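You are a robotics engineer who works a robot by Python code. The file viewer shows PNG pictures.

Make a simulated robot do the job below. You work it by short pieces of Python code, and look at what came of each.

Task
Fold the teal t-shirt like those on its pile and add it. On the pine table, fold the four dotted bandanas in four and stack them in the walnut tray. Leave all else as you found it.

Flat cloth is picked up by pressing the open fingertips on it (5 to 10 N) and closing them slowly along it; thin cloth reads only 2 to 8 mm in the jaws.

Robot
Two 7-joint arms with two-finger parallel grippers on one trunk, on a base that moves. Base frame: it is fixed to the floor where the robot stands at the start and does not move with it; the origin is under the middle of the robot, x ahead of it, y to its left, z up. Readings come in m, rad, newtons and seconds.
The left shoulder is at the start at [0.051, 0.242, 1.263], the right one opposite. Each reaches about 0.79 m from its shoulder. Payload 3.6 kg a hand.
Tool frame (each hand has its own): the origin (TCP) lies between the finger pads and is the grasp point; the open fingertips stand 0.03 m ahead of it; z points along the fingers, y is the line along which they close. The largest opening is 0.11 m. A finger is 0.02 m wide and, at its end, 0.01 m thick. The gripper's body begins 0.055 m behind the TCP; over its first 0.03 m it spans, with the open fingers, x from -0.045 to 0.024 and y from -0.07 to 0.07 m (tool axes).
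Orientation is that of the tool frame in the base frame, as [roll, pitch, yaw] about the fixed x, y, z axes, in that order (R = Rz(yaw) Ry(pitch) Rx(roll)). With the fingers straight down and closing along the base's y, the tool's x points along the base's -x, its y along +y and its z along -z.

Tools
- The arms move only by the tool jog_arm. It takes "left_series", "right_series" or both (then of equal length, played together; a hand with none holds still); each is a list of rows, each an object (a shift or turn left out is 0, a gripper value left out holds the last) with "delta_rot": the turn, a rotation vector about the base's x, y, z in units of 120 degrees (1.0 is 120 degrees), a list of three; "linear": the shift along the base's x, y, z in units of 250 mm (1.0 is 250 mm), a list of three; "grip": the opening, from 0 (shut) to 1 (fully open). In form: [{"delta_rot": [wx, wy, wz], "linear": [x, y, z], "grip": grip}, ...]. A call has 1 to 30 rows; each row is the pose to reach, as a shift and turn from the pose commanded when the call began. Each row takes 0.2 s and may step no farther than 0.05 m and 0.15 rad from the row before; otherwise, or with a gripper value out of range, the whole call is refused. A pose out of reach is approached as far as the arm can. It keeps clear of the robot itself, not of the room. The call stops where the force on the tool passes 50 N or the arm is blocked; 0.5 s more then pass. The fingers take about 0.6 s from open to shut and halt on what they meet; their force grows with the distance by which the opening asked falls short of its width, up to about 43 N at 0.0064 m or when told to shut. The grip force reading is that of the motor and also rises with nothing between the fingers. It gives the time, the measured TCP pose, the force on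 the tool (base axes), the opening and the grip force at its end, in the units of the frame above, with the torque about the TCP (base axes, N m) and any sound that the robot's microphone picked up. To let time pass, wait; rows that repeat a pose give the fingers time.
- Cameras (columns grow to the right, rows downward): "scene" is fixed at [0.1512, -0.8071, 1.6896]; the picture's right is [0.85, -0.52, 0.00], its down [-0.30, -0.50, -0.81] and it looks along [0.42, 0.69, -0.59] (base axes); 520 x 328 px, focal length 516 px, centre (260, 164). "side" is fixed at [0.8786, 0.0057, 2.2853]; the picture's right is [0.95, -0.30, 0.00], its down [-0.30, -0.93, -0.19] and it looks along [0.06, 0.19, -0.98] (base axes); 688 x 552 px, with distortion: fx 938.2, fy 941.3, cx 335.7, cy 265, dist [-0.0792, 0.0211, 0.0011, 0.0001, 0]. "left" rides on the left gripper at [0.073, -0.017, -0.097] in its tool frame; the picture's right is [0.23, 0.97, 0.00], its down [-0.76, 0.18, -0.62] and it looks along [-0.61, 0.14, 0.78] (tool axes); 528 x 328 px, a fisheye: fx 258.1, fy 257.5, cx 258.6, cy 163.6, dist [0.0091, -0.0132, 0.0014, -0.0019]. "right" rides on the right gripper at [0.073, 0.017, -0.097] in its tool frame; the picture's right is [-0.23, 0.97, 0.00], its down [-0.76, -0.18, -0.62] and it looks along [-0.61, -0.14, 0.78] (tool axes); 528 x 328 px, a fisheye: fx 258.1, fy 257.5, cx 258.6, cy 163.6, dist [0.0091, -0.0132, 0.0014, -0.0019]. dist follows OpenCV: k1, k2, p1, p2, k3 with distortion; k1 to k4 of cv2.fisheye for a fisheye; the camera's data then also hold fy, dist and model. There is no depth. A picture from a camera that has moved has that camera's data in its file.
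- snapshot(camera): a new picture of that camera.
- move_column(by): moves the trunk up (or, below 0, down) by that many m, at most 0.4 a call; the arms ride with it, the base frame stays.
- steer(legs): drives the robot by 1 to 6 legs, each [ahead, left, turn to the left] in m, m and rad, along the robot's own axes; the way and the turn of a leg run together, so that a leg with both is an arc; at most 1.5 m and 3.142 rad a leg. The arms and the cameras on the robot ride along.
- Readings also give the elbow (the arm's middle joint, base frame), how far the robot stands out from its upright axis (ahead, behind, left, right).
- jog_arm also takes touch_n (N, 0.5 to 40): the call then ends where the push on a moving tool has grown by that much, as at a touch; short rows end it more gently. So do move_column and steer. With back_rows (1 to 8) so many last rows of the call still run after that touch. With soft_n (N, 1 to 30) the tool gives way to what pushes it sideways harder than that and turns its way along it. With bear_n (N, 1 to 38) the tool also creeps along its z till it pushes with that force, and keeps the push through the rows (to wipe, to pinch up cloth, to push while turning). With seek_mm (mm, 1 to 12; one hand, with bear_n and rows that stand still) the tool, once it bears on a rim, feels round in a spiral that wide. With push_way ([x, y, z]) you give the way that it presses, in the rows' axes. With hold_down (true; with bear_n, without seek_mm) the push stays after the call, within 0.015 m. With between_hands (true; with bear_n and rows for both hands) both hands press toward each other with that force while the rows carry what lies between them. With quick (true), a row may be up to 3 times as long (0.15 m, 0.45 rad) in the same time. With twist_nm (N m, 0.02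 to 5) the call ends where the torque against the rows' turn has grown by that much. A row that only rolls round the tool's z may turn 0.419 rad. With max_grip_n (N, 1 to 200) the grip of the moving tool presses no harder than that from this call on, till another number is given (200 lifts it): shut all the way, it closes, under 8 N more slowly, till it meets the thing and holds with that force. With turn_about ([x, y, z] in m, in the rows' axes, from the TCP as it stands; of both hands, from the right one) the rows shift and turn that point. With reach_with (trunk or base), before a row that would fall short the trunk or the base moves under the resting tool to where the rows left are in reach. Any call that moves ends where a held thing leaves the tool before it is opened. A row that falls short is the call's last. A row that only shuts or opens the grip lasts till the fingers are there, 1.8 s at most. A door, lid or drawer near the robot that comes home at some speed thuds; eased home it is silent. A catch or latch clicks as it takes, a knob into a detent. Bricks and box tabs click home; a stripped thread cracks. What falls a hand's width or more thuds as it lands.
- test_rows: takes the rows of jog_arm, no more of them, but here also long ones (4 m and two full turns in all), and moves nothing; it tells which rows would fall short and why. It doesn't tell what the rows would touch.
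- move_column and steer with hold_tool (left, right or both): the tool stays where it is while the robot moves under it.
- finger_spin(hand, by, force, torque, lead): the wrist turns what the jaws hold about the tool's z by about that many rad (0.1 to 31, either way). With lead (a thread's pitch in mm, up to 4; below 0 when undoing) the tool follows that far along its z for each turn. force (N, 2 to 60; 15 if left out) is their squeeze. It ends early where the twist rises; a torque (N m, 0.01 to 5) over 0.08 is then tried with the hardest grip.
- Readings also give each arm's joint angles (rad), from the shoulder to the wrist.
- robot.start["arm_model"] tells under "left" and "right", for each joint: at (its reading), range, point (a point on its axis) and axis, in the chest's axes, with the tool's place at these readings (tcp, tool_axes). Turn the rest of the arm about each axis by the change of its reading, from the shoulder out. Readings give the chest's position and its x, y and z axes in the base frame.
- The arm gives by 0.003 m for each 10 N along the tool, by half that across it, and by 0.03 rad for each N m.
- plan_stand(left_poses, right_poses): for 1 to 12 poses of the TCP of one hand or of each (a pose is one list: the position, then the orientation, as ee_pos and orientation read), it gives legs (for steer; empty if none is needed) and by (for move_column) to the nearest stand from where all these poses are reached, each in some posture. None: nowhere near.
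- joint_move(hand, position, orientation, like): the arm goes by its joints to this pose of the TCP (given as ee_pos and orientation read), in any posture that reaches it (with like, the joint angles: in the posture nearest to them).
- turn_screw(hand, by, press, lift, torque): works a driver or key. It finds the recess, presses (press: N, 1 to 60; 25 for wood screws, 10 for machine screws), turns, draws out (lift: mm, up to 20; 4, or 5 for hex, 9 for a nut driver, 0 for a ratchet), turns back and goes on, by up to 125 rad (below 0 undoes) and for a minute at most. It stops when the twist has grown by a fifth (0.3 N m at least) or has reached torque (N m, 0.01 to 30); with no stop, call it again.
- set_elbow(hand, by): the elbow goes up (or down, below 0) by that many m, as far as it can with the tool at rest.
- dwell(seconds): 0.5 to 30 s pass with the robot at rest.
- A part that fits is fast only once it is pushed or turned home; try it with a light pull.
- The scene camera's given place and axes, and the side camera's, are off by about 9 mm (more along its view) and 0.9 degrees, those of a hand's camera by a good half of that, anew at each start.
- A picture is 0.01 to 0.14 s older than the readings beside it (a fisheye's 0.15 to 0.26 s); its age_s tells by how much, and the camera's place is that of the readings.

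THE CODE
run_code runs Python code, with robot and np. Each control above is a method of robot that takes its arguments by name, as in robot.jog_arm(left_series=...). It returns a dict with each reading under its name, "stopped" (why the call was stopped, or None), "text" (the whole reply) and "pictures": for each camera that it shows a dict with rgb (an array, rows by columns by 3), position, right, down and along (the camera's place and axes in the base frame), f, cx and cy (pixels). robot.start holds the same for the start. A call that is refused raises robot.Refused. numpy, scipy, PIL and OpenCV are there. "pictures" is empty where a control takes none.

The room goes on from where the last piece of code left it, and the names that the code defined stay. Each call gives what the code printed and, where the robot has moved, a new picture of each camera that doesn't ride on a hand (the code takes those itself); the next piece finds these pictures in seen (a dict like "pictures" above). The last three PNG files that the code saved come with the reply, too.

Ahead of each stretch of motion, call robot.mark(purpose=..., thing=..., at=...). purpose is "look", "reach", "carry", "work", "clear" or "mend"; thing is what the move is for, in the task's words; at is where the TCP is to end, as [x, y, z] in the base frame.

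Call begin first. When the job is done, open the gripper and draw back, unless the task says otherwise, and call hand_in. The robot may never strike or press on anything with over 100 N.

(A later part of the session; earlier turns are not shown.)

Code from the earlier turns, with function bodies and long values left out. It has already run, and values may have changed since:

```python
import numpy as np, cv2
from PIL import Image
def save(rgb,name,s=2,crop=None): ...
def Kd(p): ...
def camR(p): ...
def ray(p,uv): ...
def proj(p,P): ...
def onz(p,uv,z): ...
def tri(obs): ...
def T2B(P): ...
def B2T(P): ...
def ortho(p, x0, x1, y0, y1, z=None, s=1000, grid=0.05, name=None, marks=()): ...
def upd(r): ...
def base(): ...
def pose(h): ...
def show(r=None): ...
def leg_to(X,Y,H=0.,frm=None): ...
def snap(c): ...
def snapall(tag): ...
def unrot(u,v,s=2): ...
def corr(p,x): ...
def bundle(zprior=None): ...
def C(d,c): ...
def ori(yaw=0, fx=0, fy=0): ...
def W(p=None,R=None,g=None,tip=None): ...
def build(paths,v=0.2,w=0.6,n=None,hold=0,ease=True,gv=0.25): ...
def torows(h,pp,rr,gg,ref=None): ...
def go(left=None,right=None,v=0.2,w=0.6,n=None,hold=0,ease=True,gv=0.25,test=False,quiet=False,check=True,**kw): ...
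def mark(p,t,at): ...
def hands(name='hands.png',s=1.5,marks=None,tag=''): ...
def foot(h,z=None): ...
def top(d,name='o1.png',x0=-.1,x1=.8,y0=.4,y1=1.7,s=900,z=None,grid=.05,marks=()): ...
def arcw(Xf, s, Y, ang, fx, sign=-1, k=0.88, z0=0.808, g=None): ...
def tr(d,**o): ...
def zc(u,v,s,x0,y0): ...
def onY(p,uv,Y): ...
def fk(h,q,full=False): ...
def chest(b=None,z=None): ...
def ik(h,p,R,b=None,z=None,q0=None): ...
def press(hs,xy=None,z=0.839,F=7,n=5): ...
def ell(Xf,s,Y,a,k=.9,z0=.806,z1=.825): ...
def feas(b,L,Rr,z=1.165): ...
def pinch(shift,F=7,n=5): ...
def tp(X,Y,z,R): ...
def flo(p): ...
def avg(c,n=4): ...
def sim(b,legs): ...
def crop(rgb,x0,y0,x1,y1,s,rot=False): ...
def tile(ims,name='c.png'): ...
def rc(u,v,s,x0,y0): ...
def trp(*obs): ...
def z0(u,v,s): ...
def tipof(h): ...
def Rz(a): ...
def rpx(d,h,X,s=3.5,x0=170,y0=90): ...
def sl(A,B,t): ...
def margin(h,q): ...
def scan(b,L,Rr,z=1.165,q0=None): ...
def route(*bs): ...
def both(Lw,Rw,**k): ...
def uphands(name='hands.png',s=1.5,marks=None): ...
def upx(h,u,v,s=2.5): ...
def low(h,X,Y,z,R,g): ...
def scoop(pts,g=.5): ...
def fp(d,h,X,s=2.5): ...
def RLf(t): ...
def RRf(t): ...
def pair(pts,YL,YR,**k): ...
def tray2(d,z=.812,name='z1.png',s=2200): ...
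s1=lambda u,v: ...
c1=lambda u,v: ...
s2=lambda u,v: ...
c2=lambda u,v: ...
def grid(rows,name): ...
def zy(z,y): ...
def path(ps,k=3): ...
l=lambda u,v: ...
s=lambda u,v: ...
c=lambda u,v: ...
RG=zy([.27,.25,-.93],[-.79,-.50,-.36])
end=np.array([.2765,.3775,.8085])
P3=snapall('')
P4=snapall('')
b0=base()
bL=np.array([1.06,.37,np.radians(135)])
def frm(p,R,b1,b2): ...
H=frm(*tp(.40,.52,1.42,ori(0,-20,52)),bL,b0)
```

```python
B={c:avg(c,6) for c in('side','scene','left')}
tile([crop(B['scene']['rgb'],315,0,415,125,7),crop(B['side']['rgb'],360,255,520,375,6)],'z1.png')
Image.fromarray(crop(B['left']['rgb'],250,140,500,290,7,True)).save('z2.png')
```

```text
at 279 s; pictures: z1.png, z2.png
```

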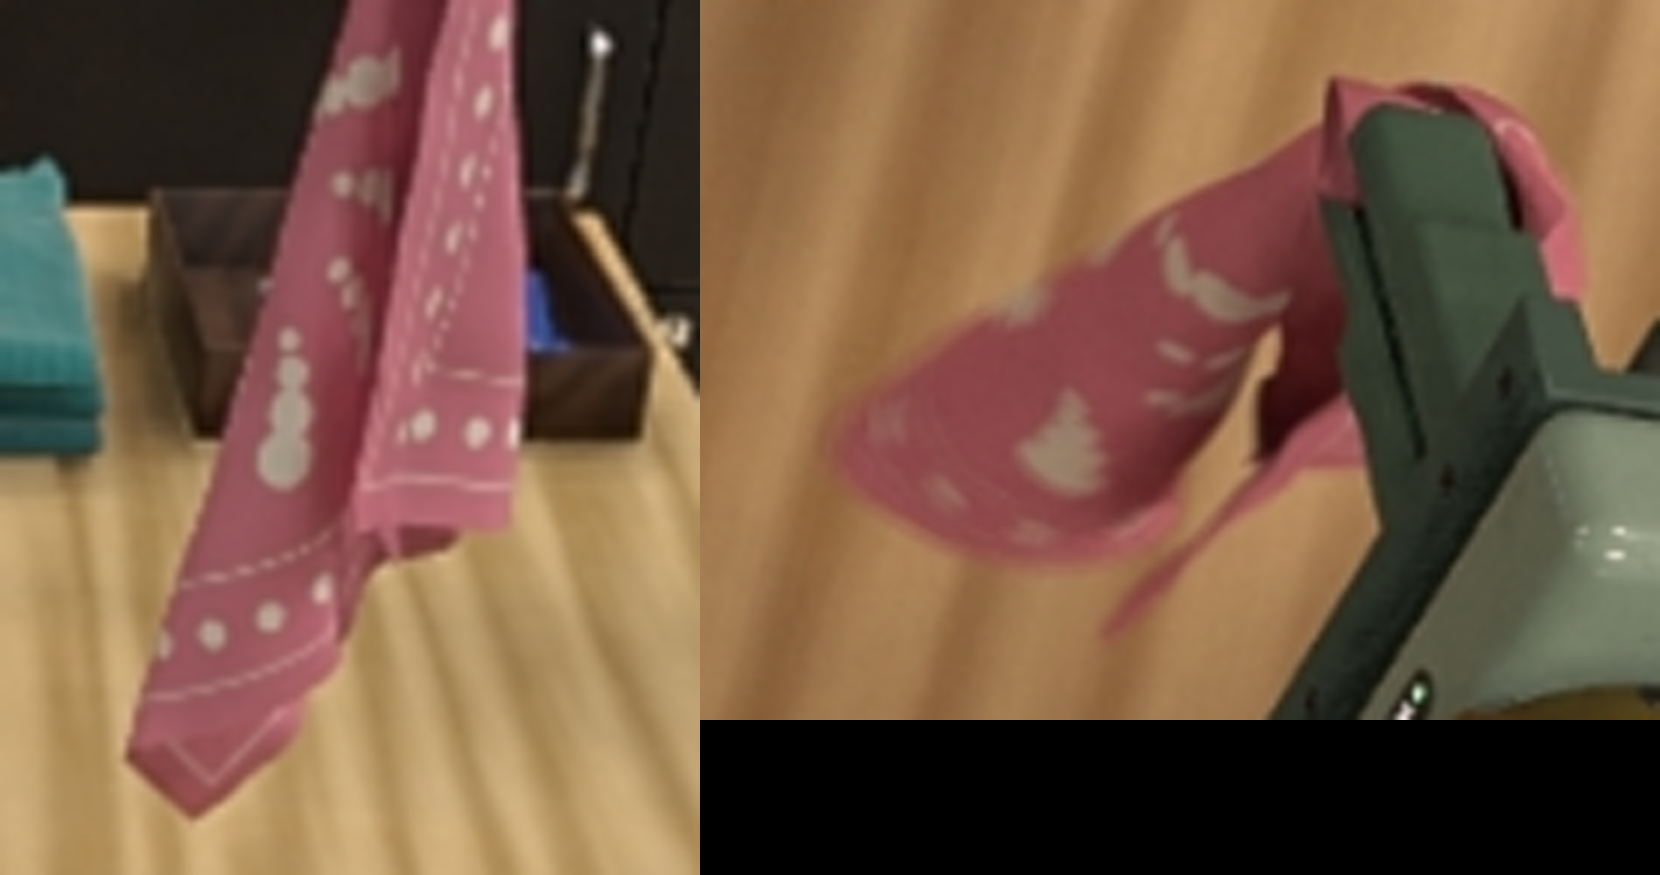

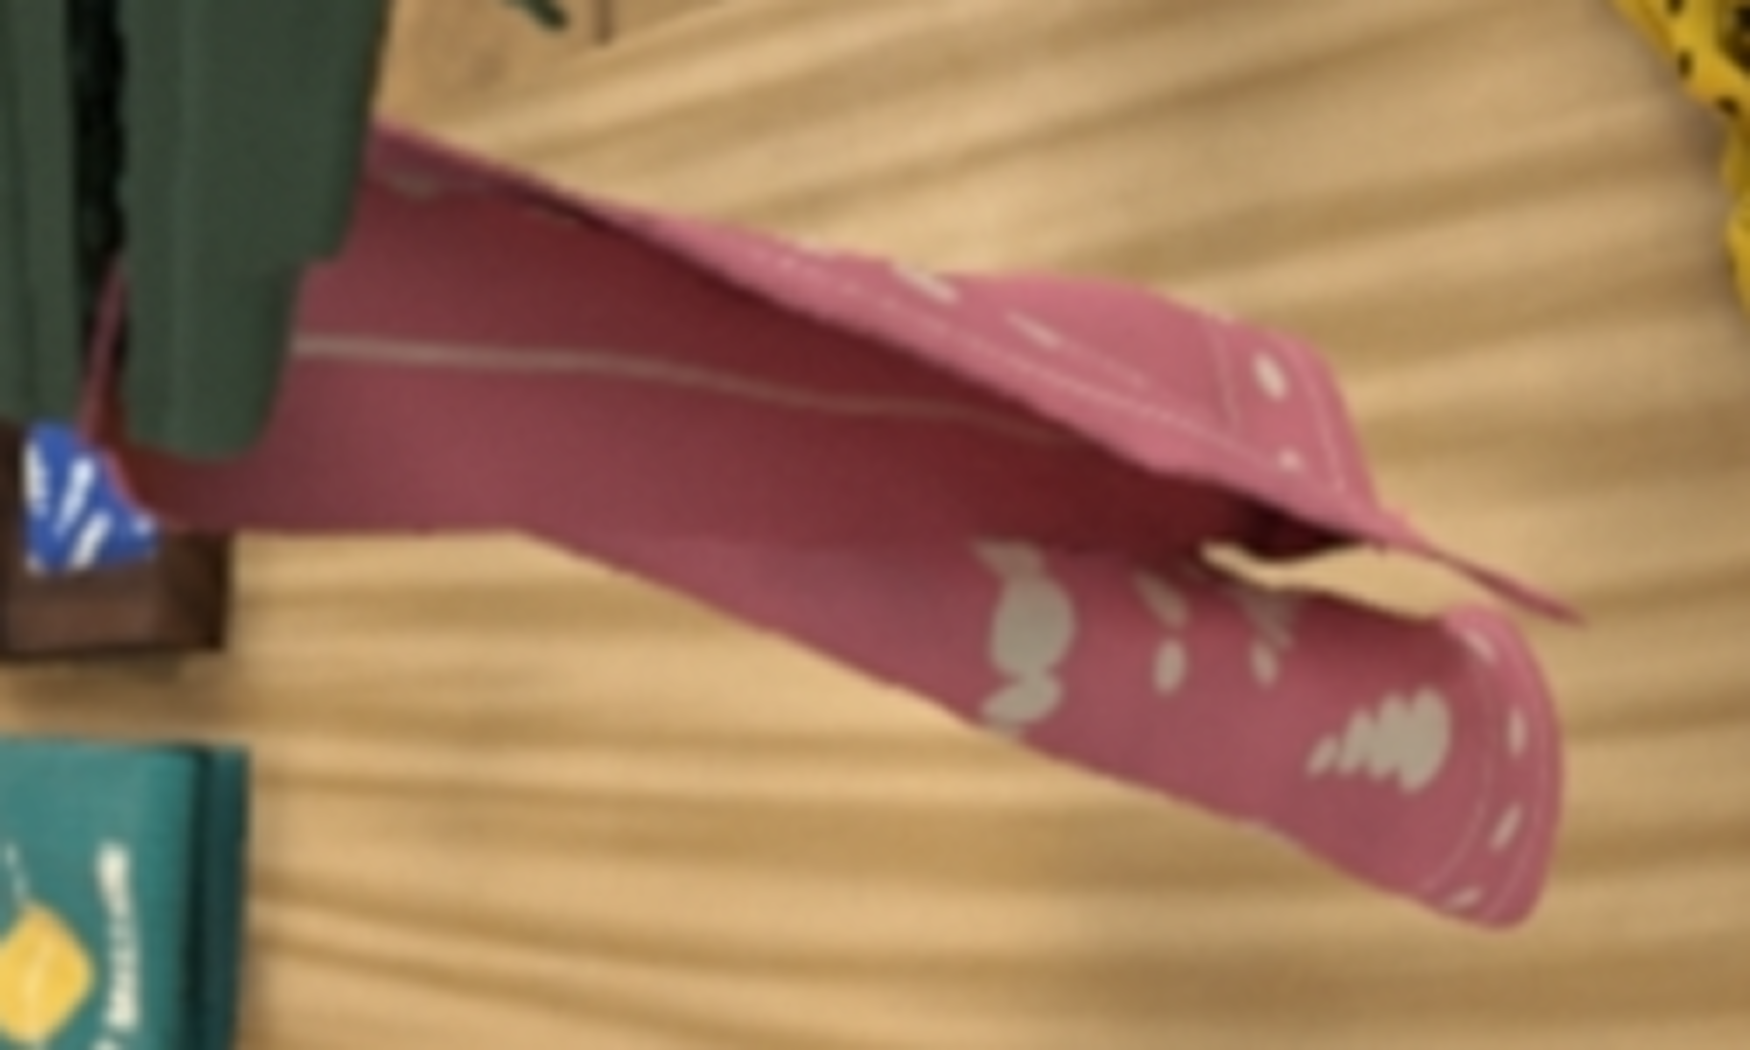

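```python
B=snapall('')
tile([crop(B['scene']['rgb'],315,0,415,125,7),crop(B['side']['rgb'],360,255,520,375,6)],'z1.png')
Image.fromarray(crop(B['left']['rgb'],250,140,500,290,7,True)).save('z2.png')
```

```text
at 279 s; pictures: z1.png, z2.png
```

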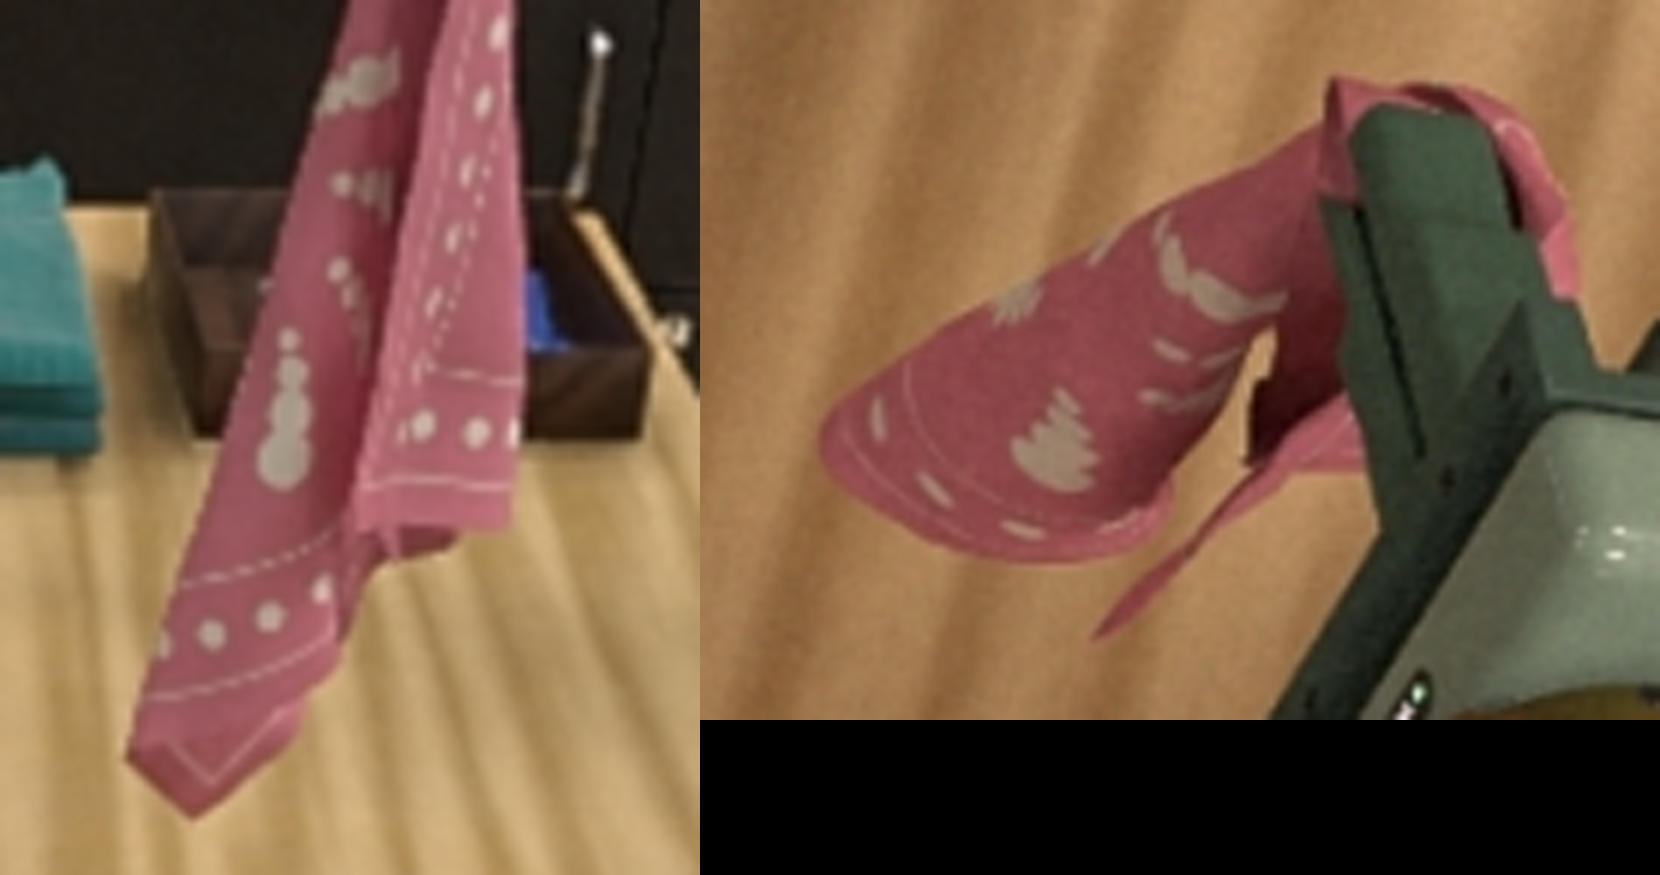

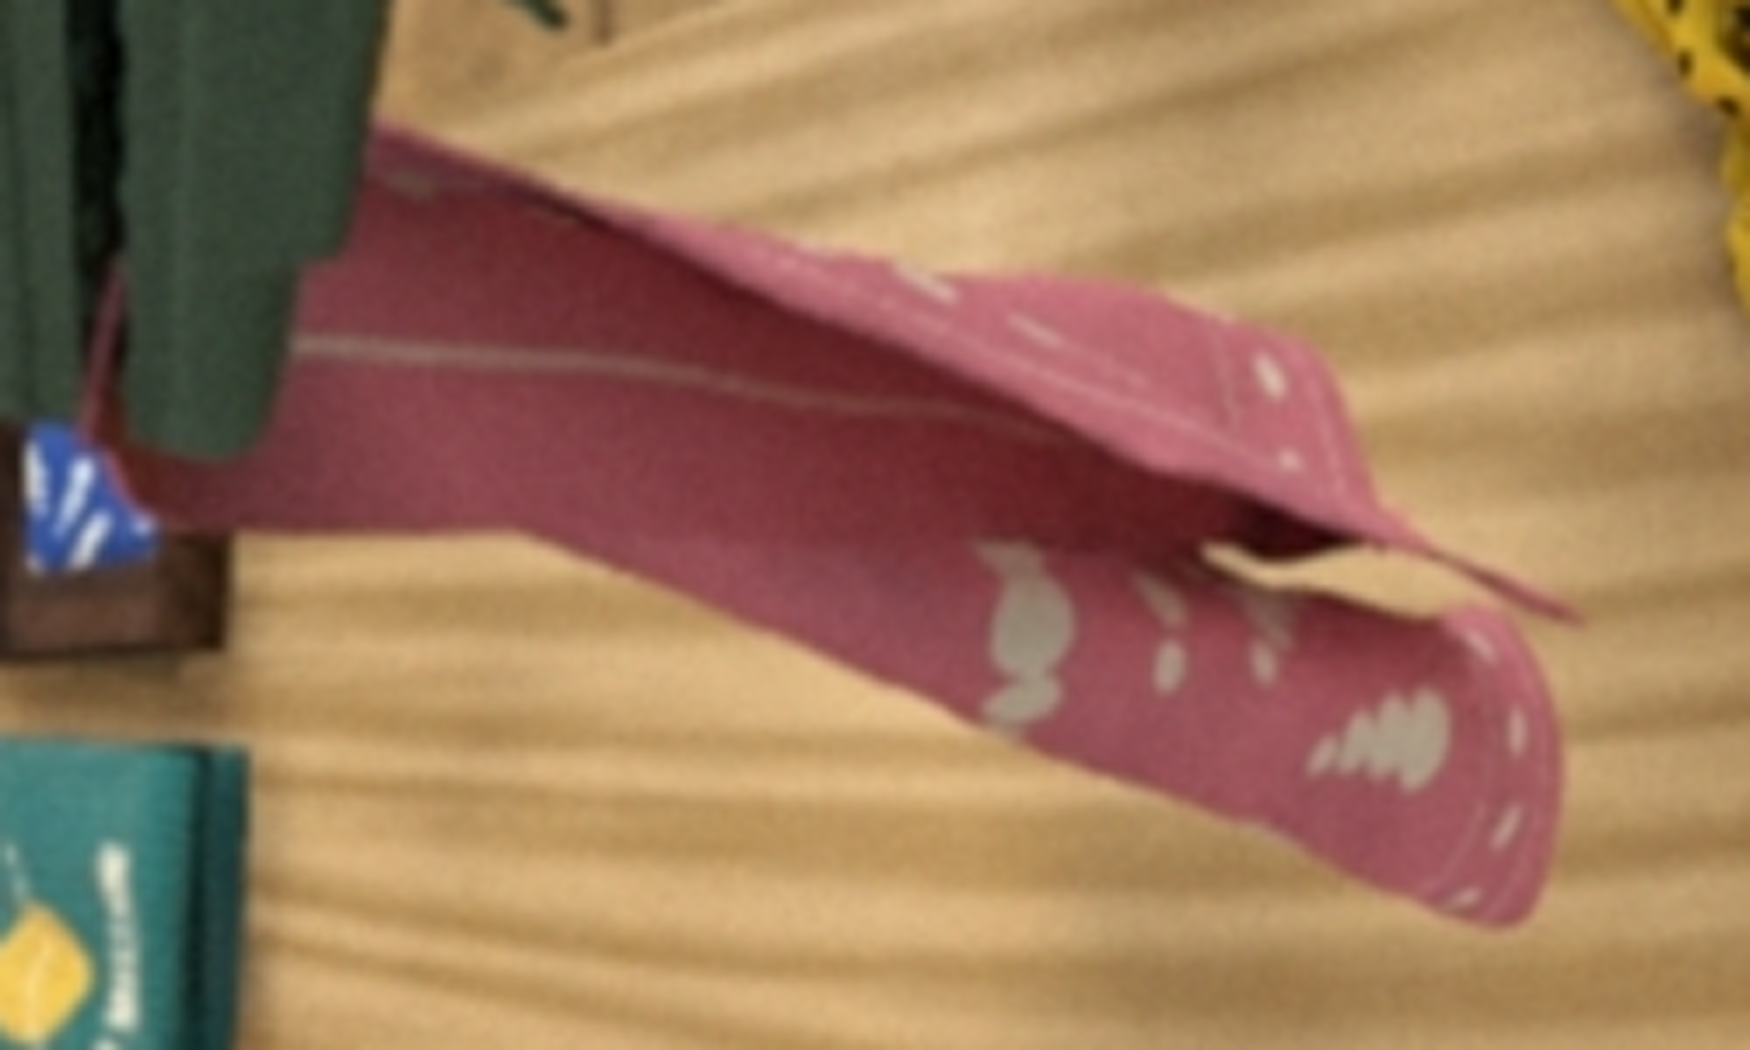

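```python
sc=lambda u,v: zc(u,v,7,315,0); sd=lambda u,v: zc(u-700,v,6,360,255); lf=lambda u,v: rc(u,v,7,250,140)
K=tr(B,scene=sc(350,540),side=sd(1094,640),left=lf(1585,622))
K2=tr(B,side=sd(1094,640),left=lf(1585,622))
tr(B,scene=sc(422,427),left=lf(1290,462)); tr(B,scene=sc(477,434),left=lf(1270,377))
tr(B,scene=sc(368,529),left=lf(1378,502),side=sd(1285,473));tr(B,scene=sc(508,530),left=lf(1320,352))
tr(B,scene=sc(284,462),left=lf(1420,738),side=sd(1060,460))
print(tipof('left'))
for q in (K,K2): print((proj(C(B,'scene'),T2B(q))[0]-[315,0]+.5)*7)
```

```text
[0.393 0.466 1.126] [array([-0.7, -0.1]), array([ 0.3, -1.2]), array([-1.2,  1.5])]
[0.388 0.46  1.17 ] [array([-0.9, -0.6]), array([-0.3,  1.2])]
[0.429 0.523 1.145] [array([ 0.5, -0. ]), array([ 0. , -0.8])]
[0.449 0.527 1.141] [array([-0.1,  0. ]), array([0. , 0.2])]
[0.42  0.514 1.109] [array([ 3.6, -0.1]), array([-1.3, -3.1]), array([-2.8, -3. ])]
[0.464 0.528 1.102] [array([-0.9,  0.1]), array([0.1, 1.6])]
[0.374 0.498 1.142] [array([ 0.3, -0.1]), array([-1.2,  0.9]), array([-1. , -1.7])]
[0.39877866 0.51935004 1.41893049]
[345.61620552 539.99866862]
[351.40386891 432.77836113]
at 279 s; pictures: none, as the robot has not moved
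```

```python
tL=tipof('left'); RL0=pose('left')[1]; b0=base()
def plan2(tip,rot,K,out,obl=8):
    Q=Rz(rot); Kn=np.array(tip)+Q@(K-tL); hd=out+rot-180+obl
    RR=Rz(hd-180)@ori(180,-90,0); return Q@RL0,Kn,RR
for tip in ([.42,.6,1.42],[.46,.68,1.42],[.42,.68,1.40],[.5,.72,1.42]):
  for rot in(70,85,100):
    RLn,Kn,RR=plan2(tip,rot,K,240)
    L=path([pose('left'),tp(*tip,RLn)],5)
    Rr=path([pose('right'),tp(*(Kn-.09*RR[:,2]),RR),tp(*(Kn+.025*RR[:,2]),RR)],5)
    print(tip,rot,Kn.round(2),scan(b0,L,Rr).round(3))
```

```text
[0.42, 0.6, 1.42] 70 [0.47 0.58 1.13] [0.    0.143 0.868 0.501 0.056 0.01  1.212 0.331]
[0.42, 0.6, 1.42] 85 [0.47 0.59 1.13] [0.    0.131 0.321 0.502 0.004 0.01  1.163 0.32 ]
[0.42, 0.6, 1.42] 100 [0.47 0.6  1.13] [0.029 0.121 0.194 0.507 0.    0.173 1.301 0.33 ]
[0.46, 0.68, 1.42] 70 [0.51 0.66 1.13] [0.004 0.162 0.197 0.495 0.    0.064 1.205 0.326]
[0.46, 0.68, 1.42] 85 [0.51 0.67 1.13] [0.032 0.159 0.194 0.496 0.    0.28  1.437 0.314]
[0.46, 0.68, 1.42] 100 [0.51 0.68 1.13] [0.064 0.158 0.194 0.502 0.    0.412 1.521 0.35 ]
[0.42, 0.68, 1.4] 70 [0.47 0.66 1.11] [0.005 0.161 0.196 0.517 0.016 0.01  1.019 0.354]
[0.42, 0.68, 1.4] 85 [0.47 0.67 1.11] [0.034 0.159 0.194 0.518 0.    0.161 1.175 0.349]
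[0.42, 0.68, 1.4] 100 [0.47 0.68 1.11] [0.066 0.159 0.194 0.518 0.    0.295 1.277 0.378]
[0.5, 0.72, 1.42] 70 [0.55 0.7  1.13] [0.018 0.122 0.194 0.481 0.    0.233 1.471 0.305]
[0.5, 0.72, 1.42] 85 [0.55 0.71 1.13] [0.048 0.094 0.194 0.485 0.    0.362 1.645 0.306]
[0.5, 0.72, 1.42] 100 [0.55 0.72 1.13] [0.081 0.078 0.194 0.491 0.    0.325 1.69  0.356]
at 279 s; pictures: none, as the robot has not moved
```

```python
res=[]
for tip in [(x,y,z) for x in(.44,.5) for y in(.56,.62) for z in(1.37,1.42)]:
  for rot in(75,85,95):
    RLn,Kn,RR=plan2(tip,rot,K,240,12)
    L=path([pose('left'),tp(*tip,RLn)],4)
    Rr=path([pose('right'),tp(*(Kn-.08*RR[:,2]),RR),tp(*(Kn+.025*RR[:,2]),RR)],4)
    r=scan(b0,L,Rr)
    if r[0]<.002 and r[4]<.002: print(tip,rot,Kn.round(2),r.round(3))
```

```text
(0.44, 0.56, 1.37) 95 [0.49 0.56 1.08] [0.    0.104 0.95  0.49  0.    0.124 1.353 0.299]
(0.44, 0.56, 1.42) 95 [0.49 0.56 1.13] [0.    0.01  0.584 0.49  0.    0.123 1.389 0.299]
(0.44, 0.62, 1.37) 85 [0.49 0.61 1.08] [0.    0.059 0.775 0.498 0.    0.136 1.298 0.315]
(0.44, 0.62, 1.37) 95 [0.49 0.62 1.08] [1.000e-03 1.330e-01 2.190e-01 4.980e-01 0.000e+00 2.470e-01 1.385e+00
 3.290e-01]
(0.5, 0.56, 1.37) 85 [0.55 0.55 1.08] [0.    0.213 1.293 0.441 0.    0.126 1.569 0.238]
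(0.5, 0.56, 1.37) 95 [0.55 0.56 1.08] [0.    0.112 1.126 0.451 0.    0.259 1.67  0.246]
(0.5, 0.56, 1.42) 85 [0.55 0.55 1.13] [0.    0.144 1.056 0.441 0.    0.121 1.602 0.238]
(0.5, 0.56, 1.42) 95 [0.55 0.56 1.13] [0.    0.085 0.849 0.451 0.    0.25  1.703 0.246]
(0.5, 0.62, 1.37) 75 [0.55 0.6  1.08] [0.    0.195 1.166 0.452 0.    0.139 1.499 0.266]
(0.5, 0.62, 1.37) 85 [0.55 0.61 1.08] [0.    0.15  0.973 0.46  0.    0.281 1.627 0.262]
(0.5, 0.62, 1.37) 95 [0.55 0.62 1.08] [0.    0.065 0.703 0.469 0.    0.337 1.7   0.282]
(0.5, 0.62, 1.42) 75 [0.55 0.6  1.13] [0.    0.12  0.901 0.452 0.    0.112 1.533 0.266]
(0.5, 0.62, 1.42) 85 [0.55 0.61 1.13] [0.    0.036 0.624 0.46  0.    0.277 1.66  0.262]
at 279 s; pictures: none, as the robot has not moved
```

```python
tipn=np.array([.47,.62,1.38]); RLn,Kn,RR=plan2(tipn,85,K,240,10)
pre=Kn-.075*RR[:,2]+[0,0,.012]; print(Kn,pre)
mark('reach','pink dotted bandana, second corner',Kn)
both([W(tip=(tL+tipn)/2,R=sl(RL0,RLn,.55)),W(tip=tipn,R=RLn)],[W(tip=[.67,.68,1.05],R=sl(pose('right')[1],RR,.55),g=.33),W(tip=pre,R=RR,g=.24)],v=.2,w=.55)
```

```text
[0.52288375 0.60919418 1.08715329] [0.59085683 0.57749781 1.09915329]
t 283.0 stop: None base [1.058 0.365 2.351] chestz 1.1624
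  l [0.4946 0.6267 1.397 ] z [-0.79 -0.22 -0.57] y [-0.61  0.2   0.77] F [ 0.5 -0.8 -0.1] gap 0.002 gf 42.9 elb [0.67 0.41 1.38] q [2.56, 0.09, -1.91, 0.85, 2.37, -2.62, 0.52]
  r [0.6186 0.5645 1.0996] z [-0.91  0.42 -0.  ] y [-0.42 -0.91  0.01] F [-0.7 -0.7  0.2] gap 0.0281 gf 0.1 elb [0.91 0.75 1.09] q [1.53, -0.16, -1.63, 1.88, 0.5, -2.09, 2.25]
at 283 s; pictures: scene, side
```

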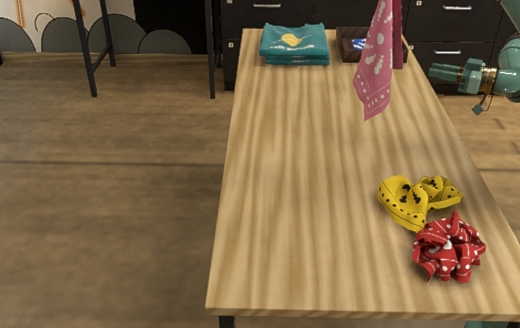

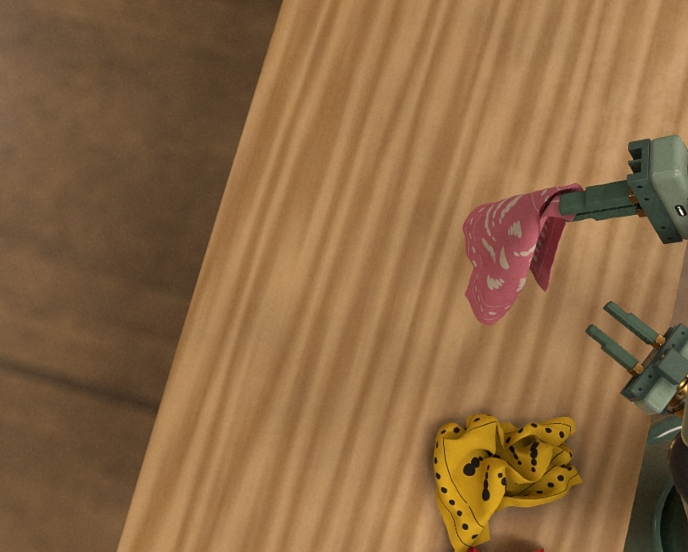

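```python
import time
def mk(d,c,pts,x0,y0,x1,y1,s,rot=False):
    im=crop(d[c]['rgb'],x0,y0,x1,y1,s,rot)
    for m in pts:
        q=proj(C(d,c),T2B(m))[0]
        if rot: q=np.array([527,327])-q
        q=(q-[x0,y0]+.5)*s; cv2.circle(im,(int(q[0]),int(q[1])),5,(0,255,255),1,cv2.LINE_AA)
    return im
time.sleep(1.5)
B=snapall('')
tile([mk(B,'scene',[Kn],330,0,450,130,7),mk(B,'right',[Kn],160,110,400,328,4,True)],'z1.png')
tile([mk(B,'left',[Kn],280,120,528,300,4,True),mk(B,'side',[Kn],440,200,640,380,4)],'z2.png')
```

```text
at 285 s; pictures: z1.png, z2.png
```

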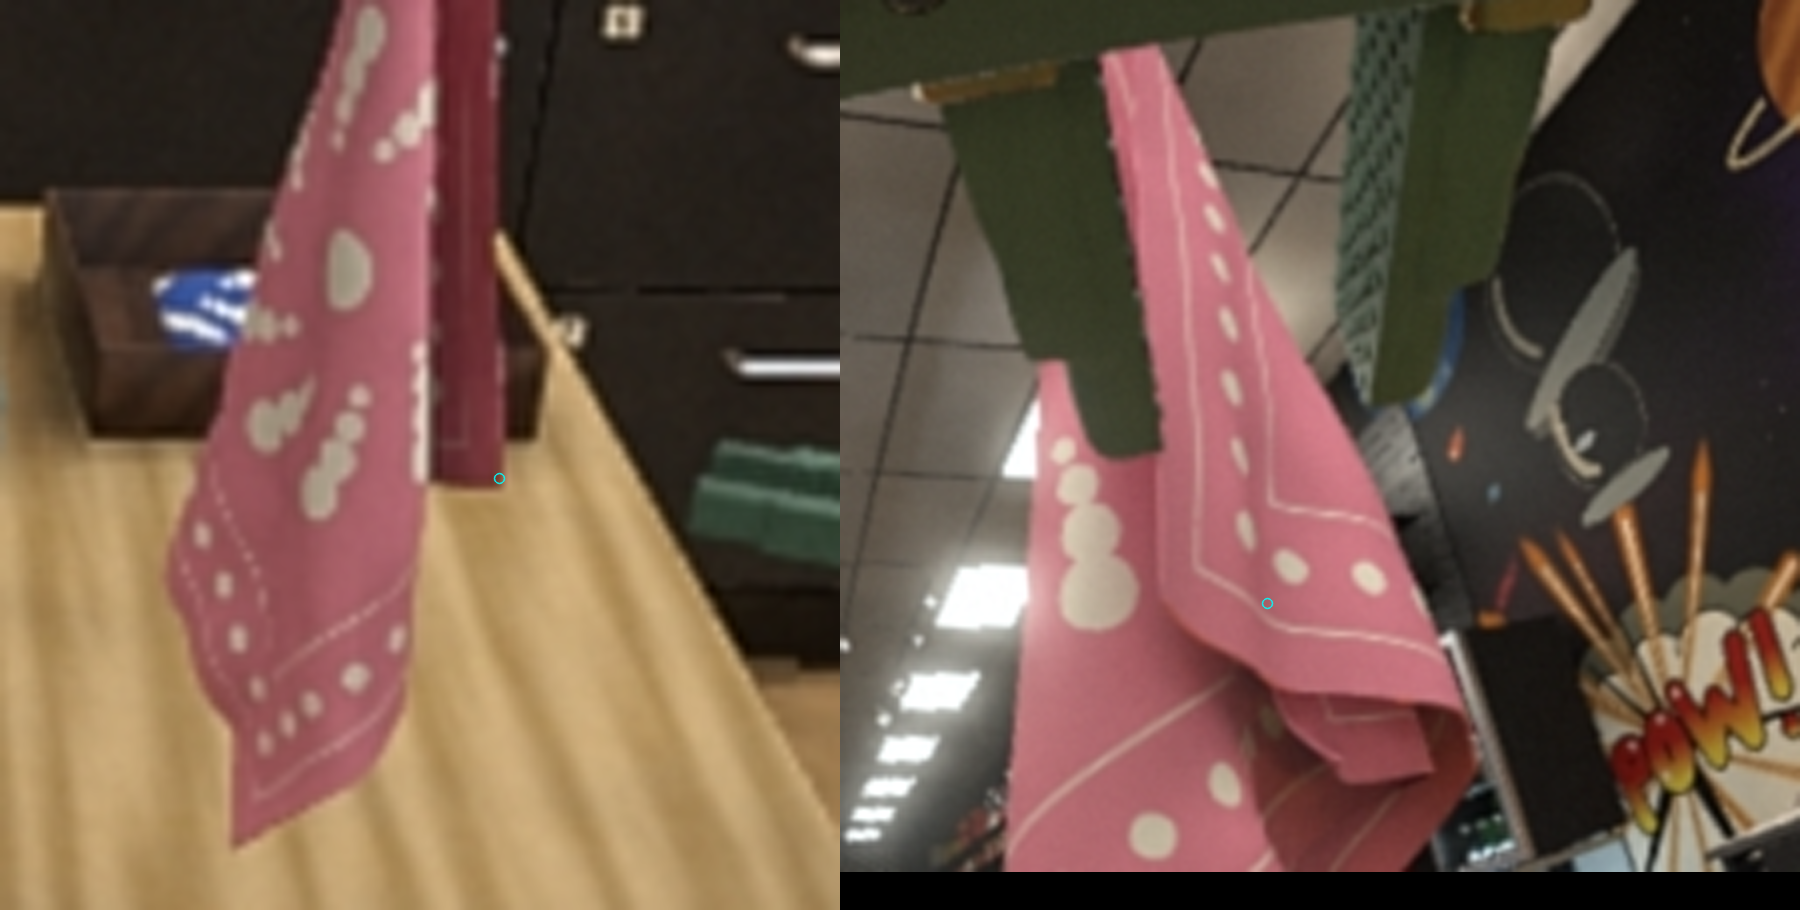

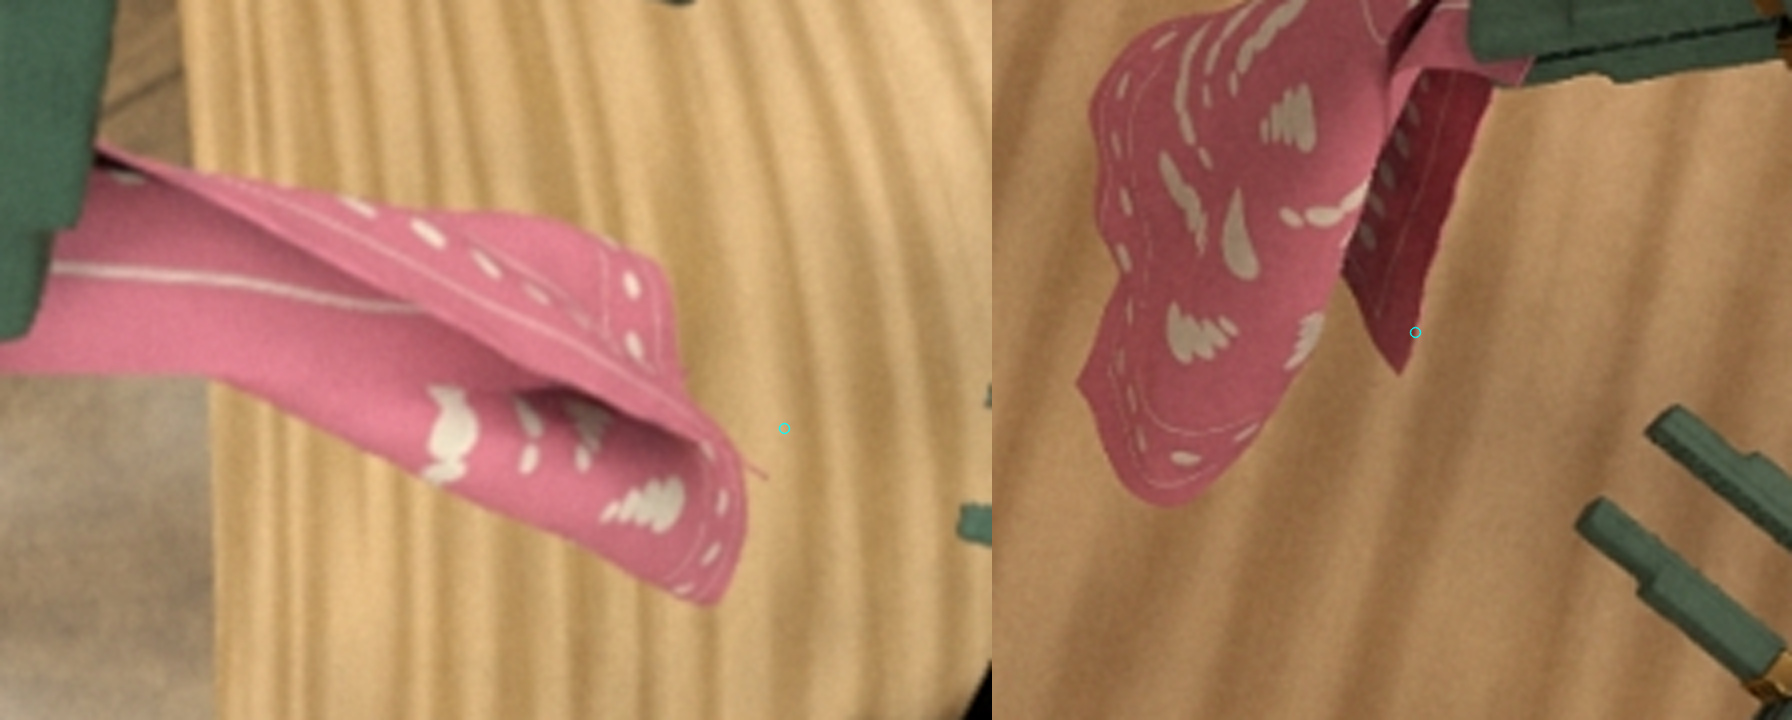

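```python
sc=lambda u,v: zc(u,v,7,330,0); rt=lambda u,v: rc(u-840,v,4,160,110); lf=lambda u,v: rc(u,v,4,280,120); sd=lambda u,v: zc(u-992,v,4,440,200)
K=tr(B,scene=sc(504,487),right=rt(1163,595),left=lf(768,478),side=sd(1399,375))
K1=tr(B,scene=sc(504,487),right=rt(1163,595))
Lc=tr(B,scene=sc(467,443),right=rt(1198,567))
E1=tr(B,side=sd(1342,268),right=rt(1262,668))
D1=tr(B,left=lf(634,345),right=rt(1290,567)); D2=tr(B,left=lf(631,285),right=rt(1368,578))
B2=snapall('')
tile([mk(B2,'side',[K],440,200,640,380,4),mk(B2,'right',[K],160,110,400,328,4,True)],'z1.png')
```

```text
[0.518 0.591 1.093] [array([-0.7, -0.5]), array([-3. ,  0.8]), array([-2.1, -1.2]), array([-1.6,  0.5])]
[0.519 0.588 1.092] [array([-0.1,  0.1]), array([-0.1,  0.5])]
[0.506 0.604 1.104] [array([-0.1,  0.2]), array([-0.2,  0.8])]
[0.494 0.622 1.082] [array([-1.5,  1.5]), array([-2.6,  1.4])]
[0.478 0.645 1.112] [array([ 0.4, -1.4]), array([-1.7,  0.5])]
[0.48  0.667 1.107] [array([ 0.4, -1.3]), array([-1.6,  0.6])]
at 285 s; pictures: z1.png
```

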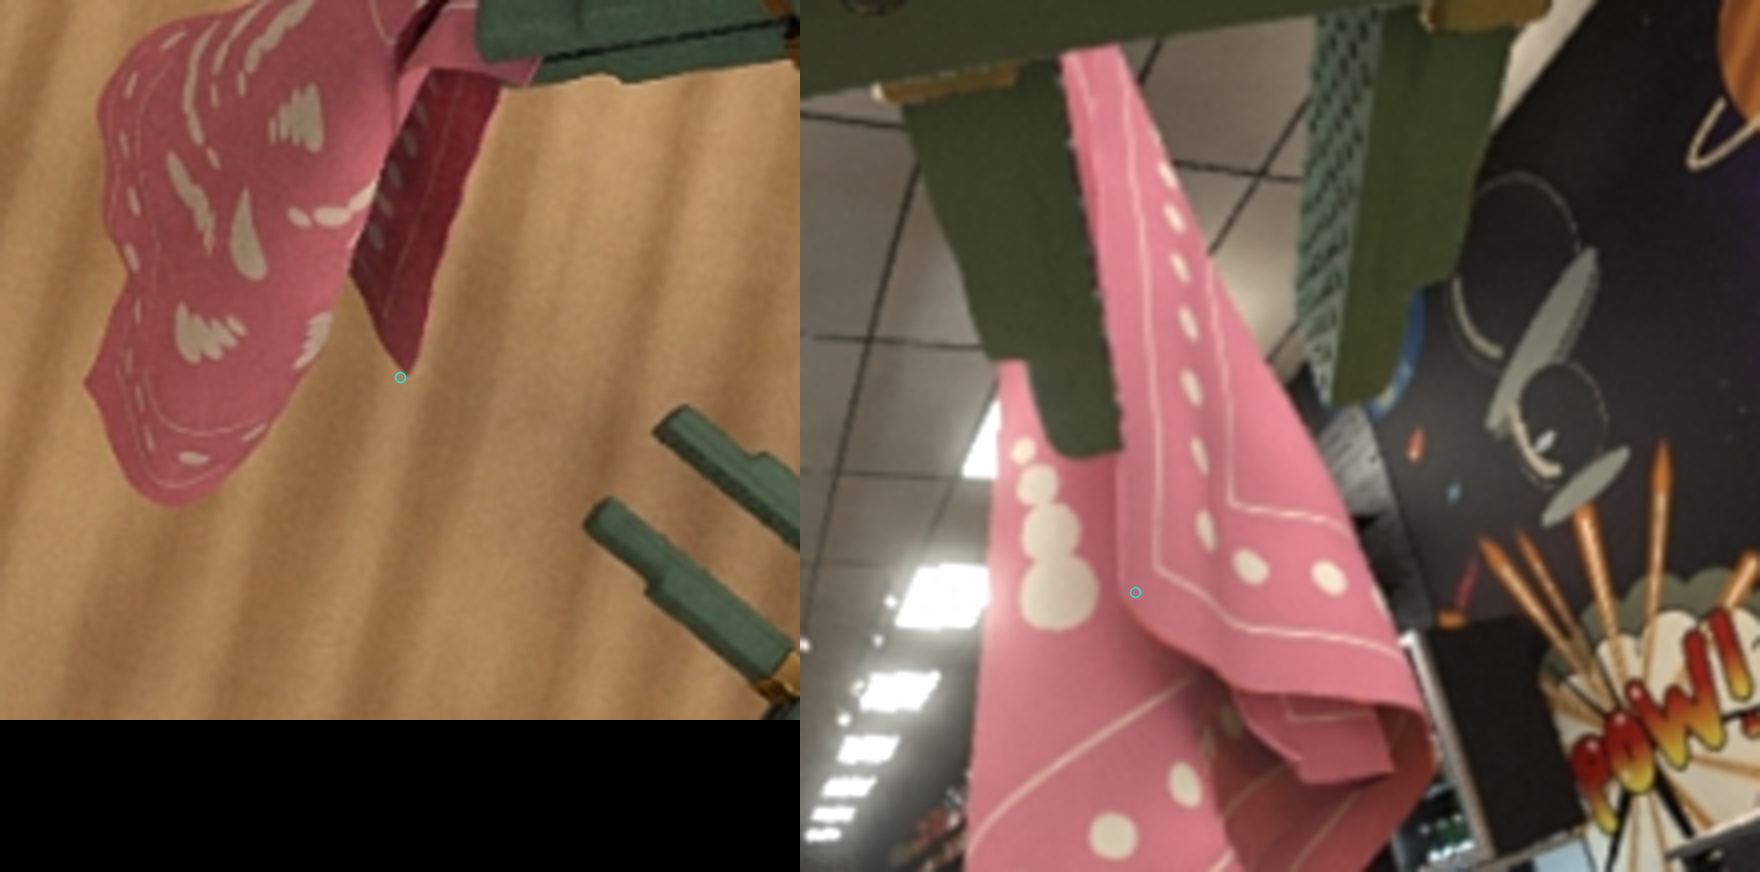

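```python
RR=Rz(150-180)@ori(180,-90,0); tg=np.array([.5005,.604,1.102])
go(right=[W(tip=tg+[.034,-.027,0],R=RR,g=.25),W(tip=tg,R=RR,g=.25)],v=.07)
B2=snapall('')
tile([mk(B2,'side',[K],440,200,640,380,4),mk(B2,'right',[K],160,110,400,328,4,True)],'z1.png')
```

```text
t 287.3 stop: None base [1.058 0.365 2.351] chestz 1.1631
  l [0.4945 0.6269 1.3973] z [-0.79 -0.22 -0.57] y [-0.61  0.2   0.77] F [ 0.5 -1.   0.1] gap 0.002 gf 42.8 elb [0.67 0.41 1.38] q [2.56, 0.09, -1.91, 0.85, 2.37, -2.61, 0.52]
  r [0.5262 0.5894 1.102 ] z [-0.87  0.5  -0.  ] y [-0.5  -0.87  0.  ] F [-0.2 -0.6  0.6] gap 0.0281 gf 0.1 elb [0.88 0.71 1.13] q [1.65, -0.31, -1.68, 1.42, 0.46, -1.77, 2.21]
at 287 s; pictures: scene, side, z1.png
```

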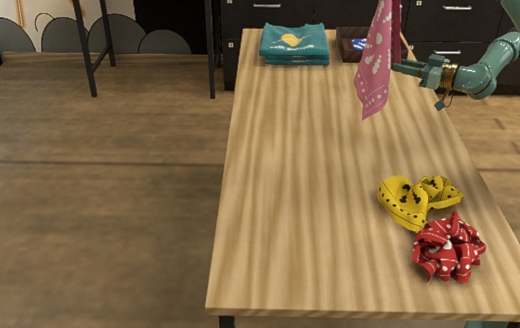

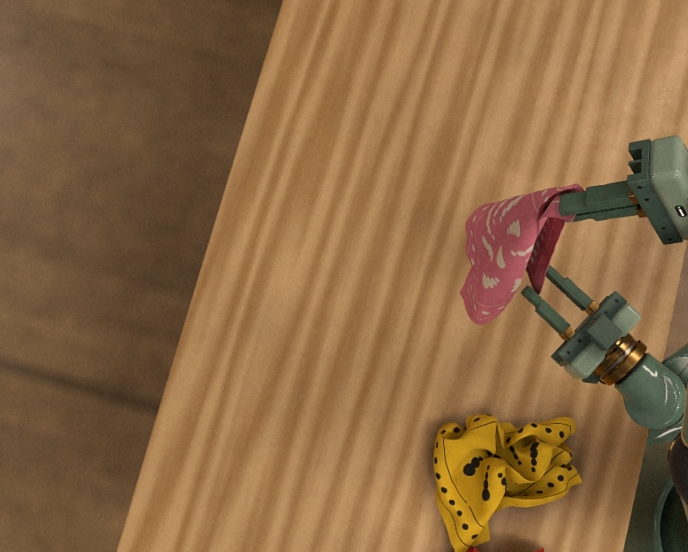

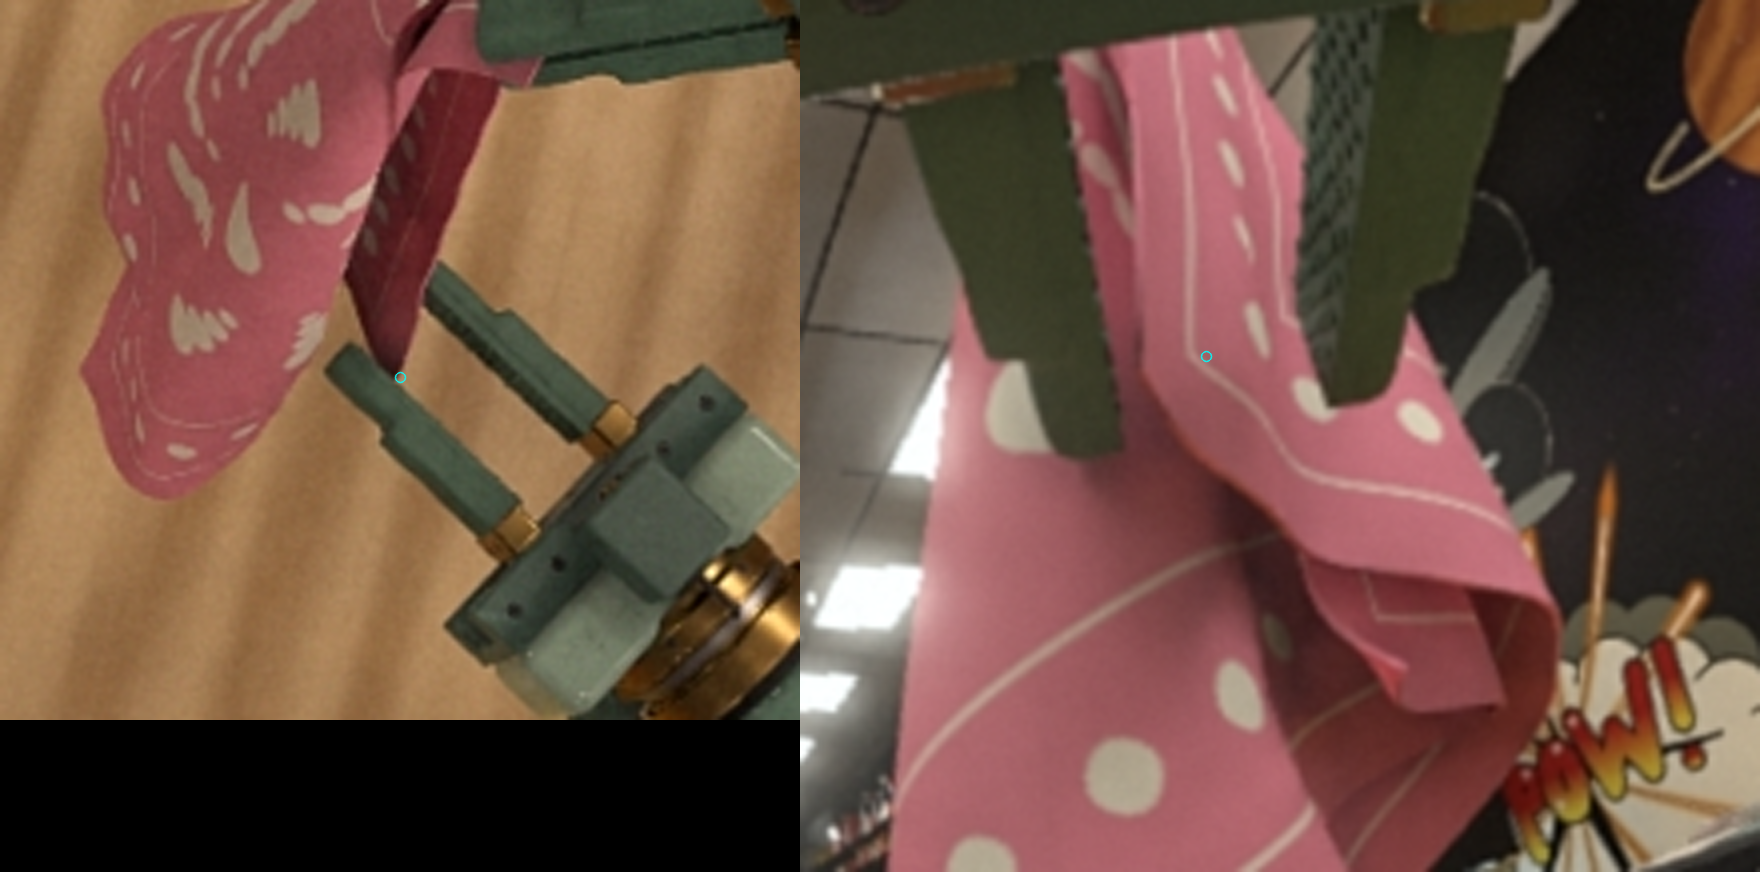

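```python
go(right=W(tip=tg+.006*RR[:,2],R=RR,g=0),n=3,ease=False,hold=2)
B2=snapall('')
tile([mk(B2,'side',[],440,200,640,380,4),mk(B2,'right',[],160,110,400,328,4,True)],'z1.png')
RLa=pose('left')[1]; RLb=ori(0,-8,45); RRb=ori(180,0,42)
def spread(XL=.486,XR=.806):
    Lw=[W(tip=[.455,.63,1.39],R=sl(RLa,RLb,.3)),W(tip=[.455,.63,1.37],R=sl(RLa,RLb,.62)),W(tip=[XL-.008,.62,1.27],R=sl(RLa,RLb,.92)),W(tip=[XL,.605,1.18],R=RLb)]
    Rw=[W(tip=[.58,.63,1.135],R=sl(RR,RRb,.3)),W(tip=[.70,.63,1.19],R=sl(RR,RRb,.62)),W(tip=[XR-.012,.62,1.21],R=sl(RR,RRb,.92)),W(tip=[XR,.605,1.18],R=RRb)]
    return Lw,Rw
def sc2(Lw,Rw,b=None):
    f=lambda h,ws: path([pose(h)]+[tp(*w['tip'],w['R']) for w in ws],3)
    print(scan(base() if b is None else b,f('left',Lw),f('right',Rw)).round(3),[round(float(np.linalg.norm(np.subtract(a['tip'],c['tip']))),3) for a,c in zip(Lw,Rw)])
Lw,Rw=spread(); sc2(Lw,Rw); both(Lw,Rw,test=True)
```

```text
t 288.4 stop: None base [1.058 0.365 2.351] chestz 1.1632
  l [0.4945 0.6265 1.3975] z [-0.79 -0.22 -0.57] y [-0.61  0.2   0.77] F [ 0.4 -1.  -0.2] gap 0.002 gf 43.4 elb [0.67 0.41 1.38] q [2.56, 0.1, -1.91, 0.85, 2.37, -2.61, 0.53]
  r [0.5219 0.5914 1.1019] z [-0.86  0.51  0.  ] y [-0.51 -0.86  0.  ] F [-0.4 -0.7  0.7] gap 0.002 gf 43.4 elb [0.88 0.71 1.13] q [1.65, -0.32, -1.68, 1.39, 0.46, -1.75, 2.2]
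[0.    0.353 0.937 0.492 0.004 0.01  1.52  0.265] [0.284, 0.304, 0.322, 0.32]
16 rows: right hand would fall short: row 15, 16 (row 15: joint 1, 5 at its end (1 is at the shoulder); short by 0.007 m and 0.035 rad; another posture of the arm reaches the last pose; with reach_with the robot looks for a place from which the rows are in reach)
at 289 s; pictures: scene, side, z1.png
```

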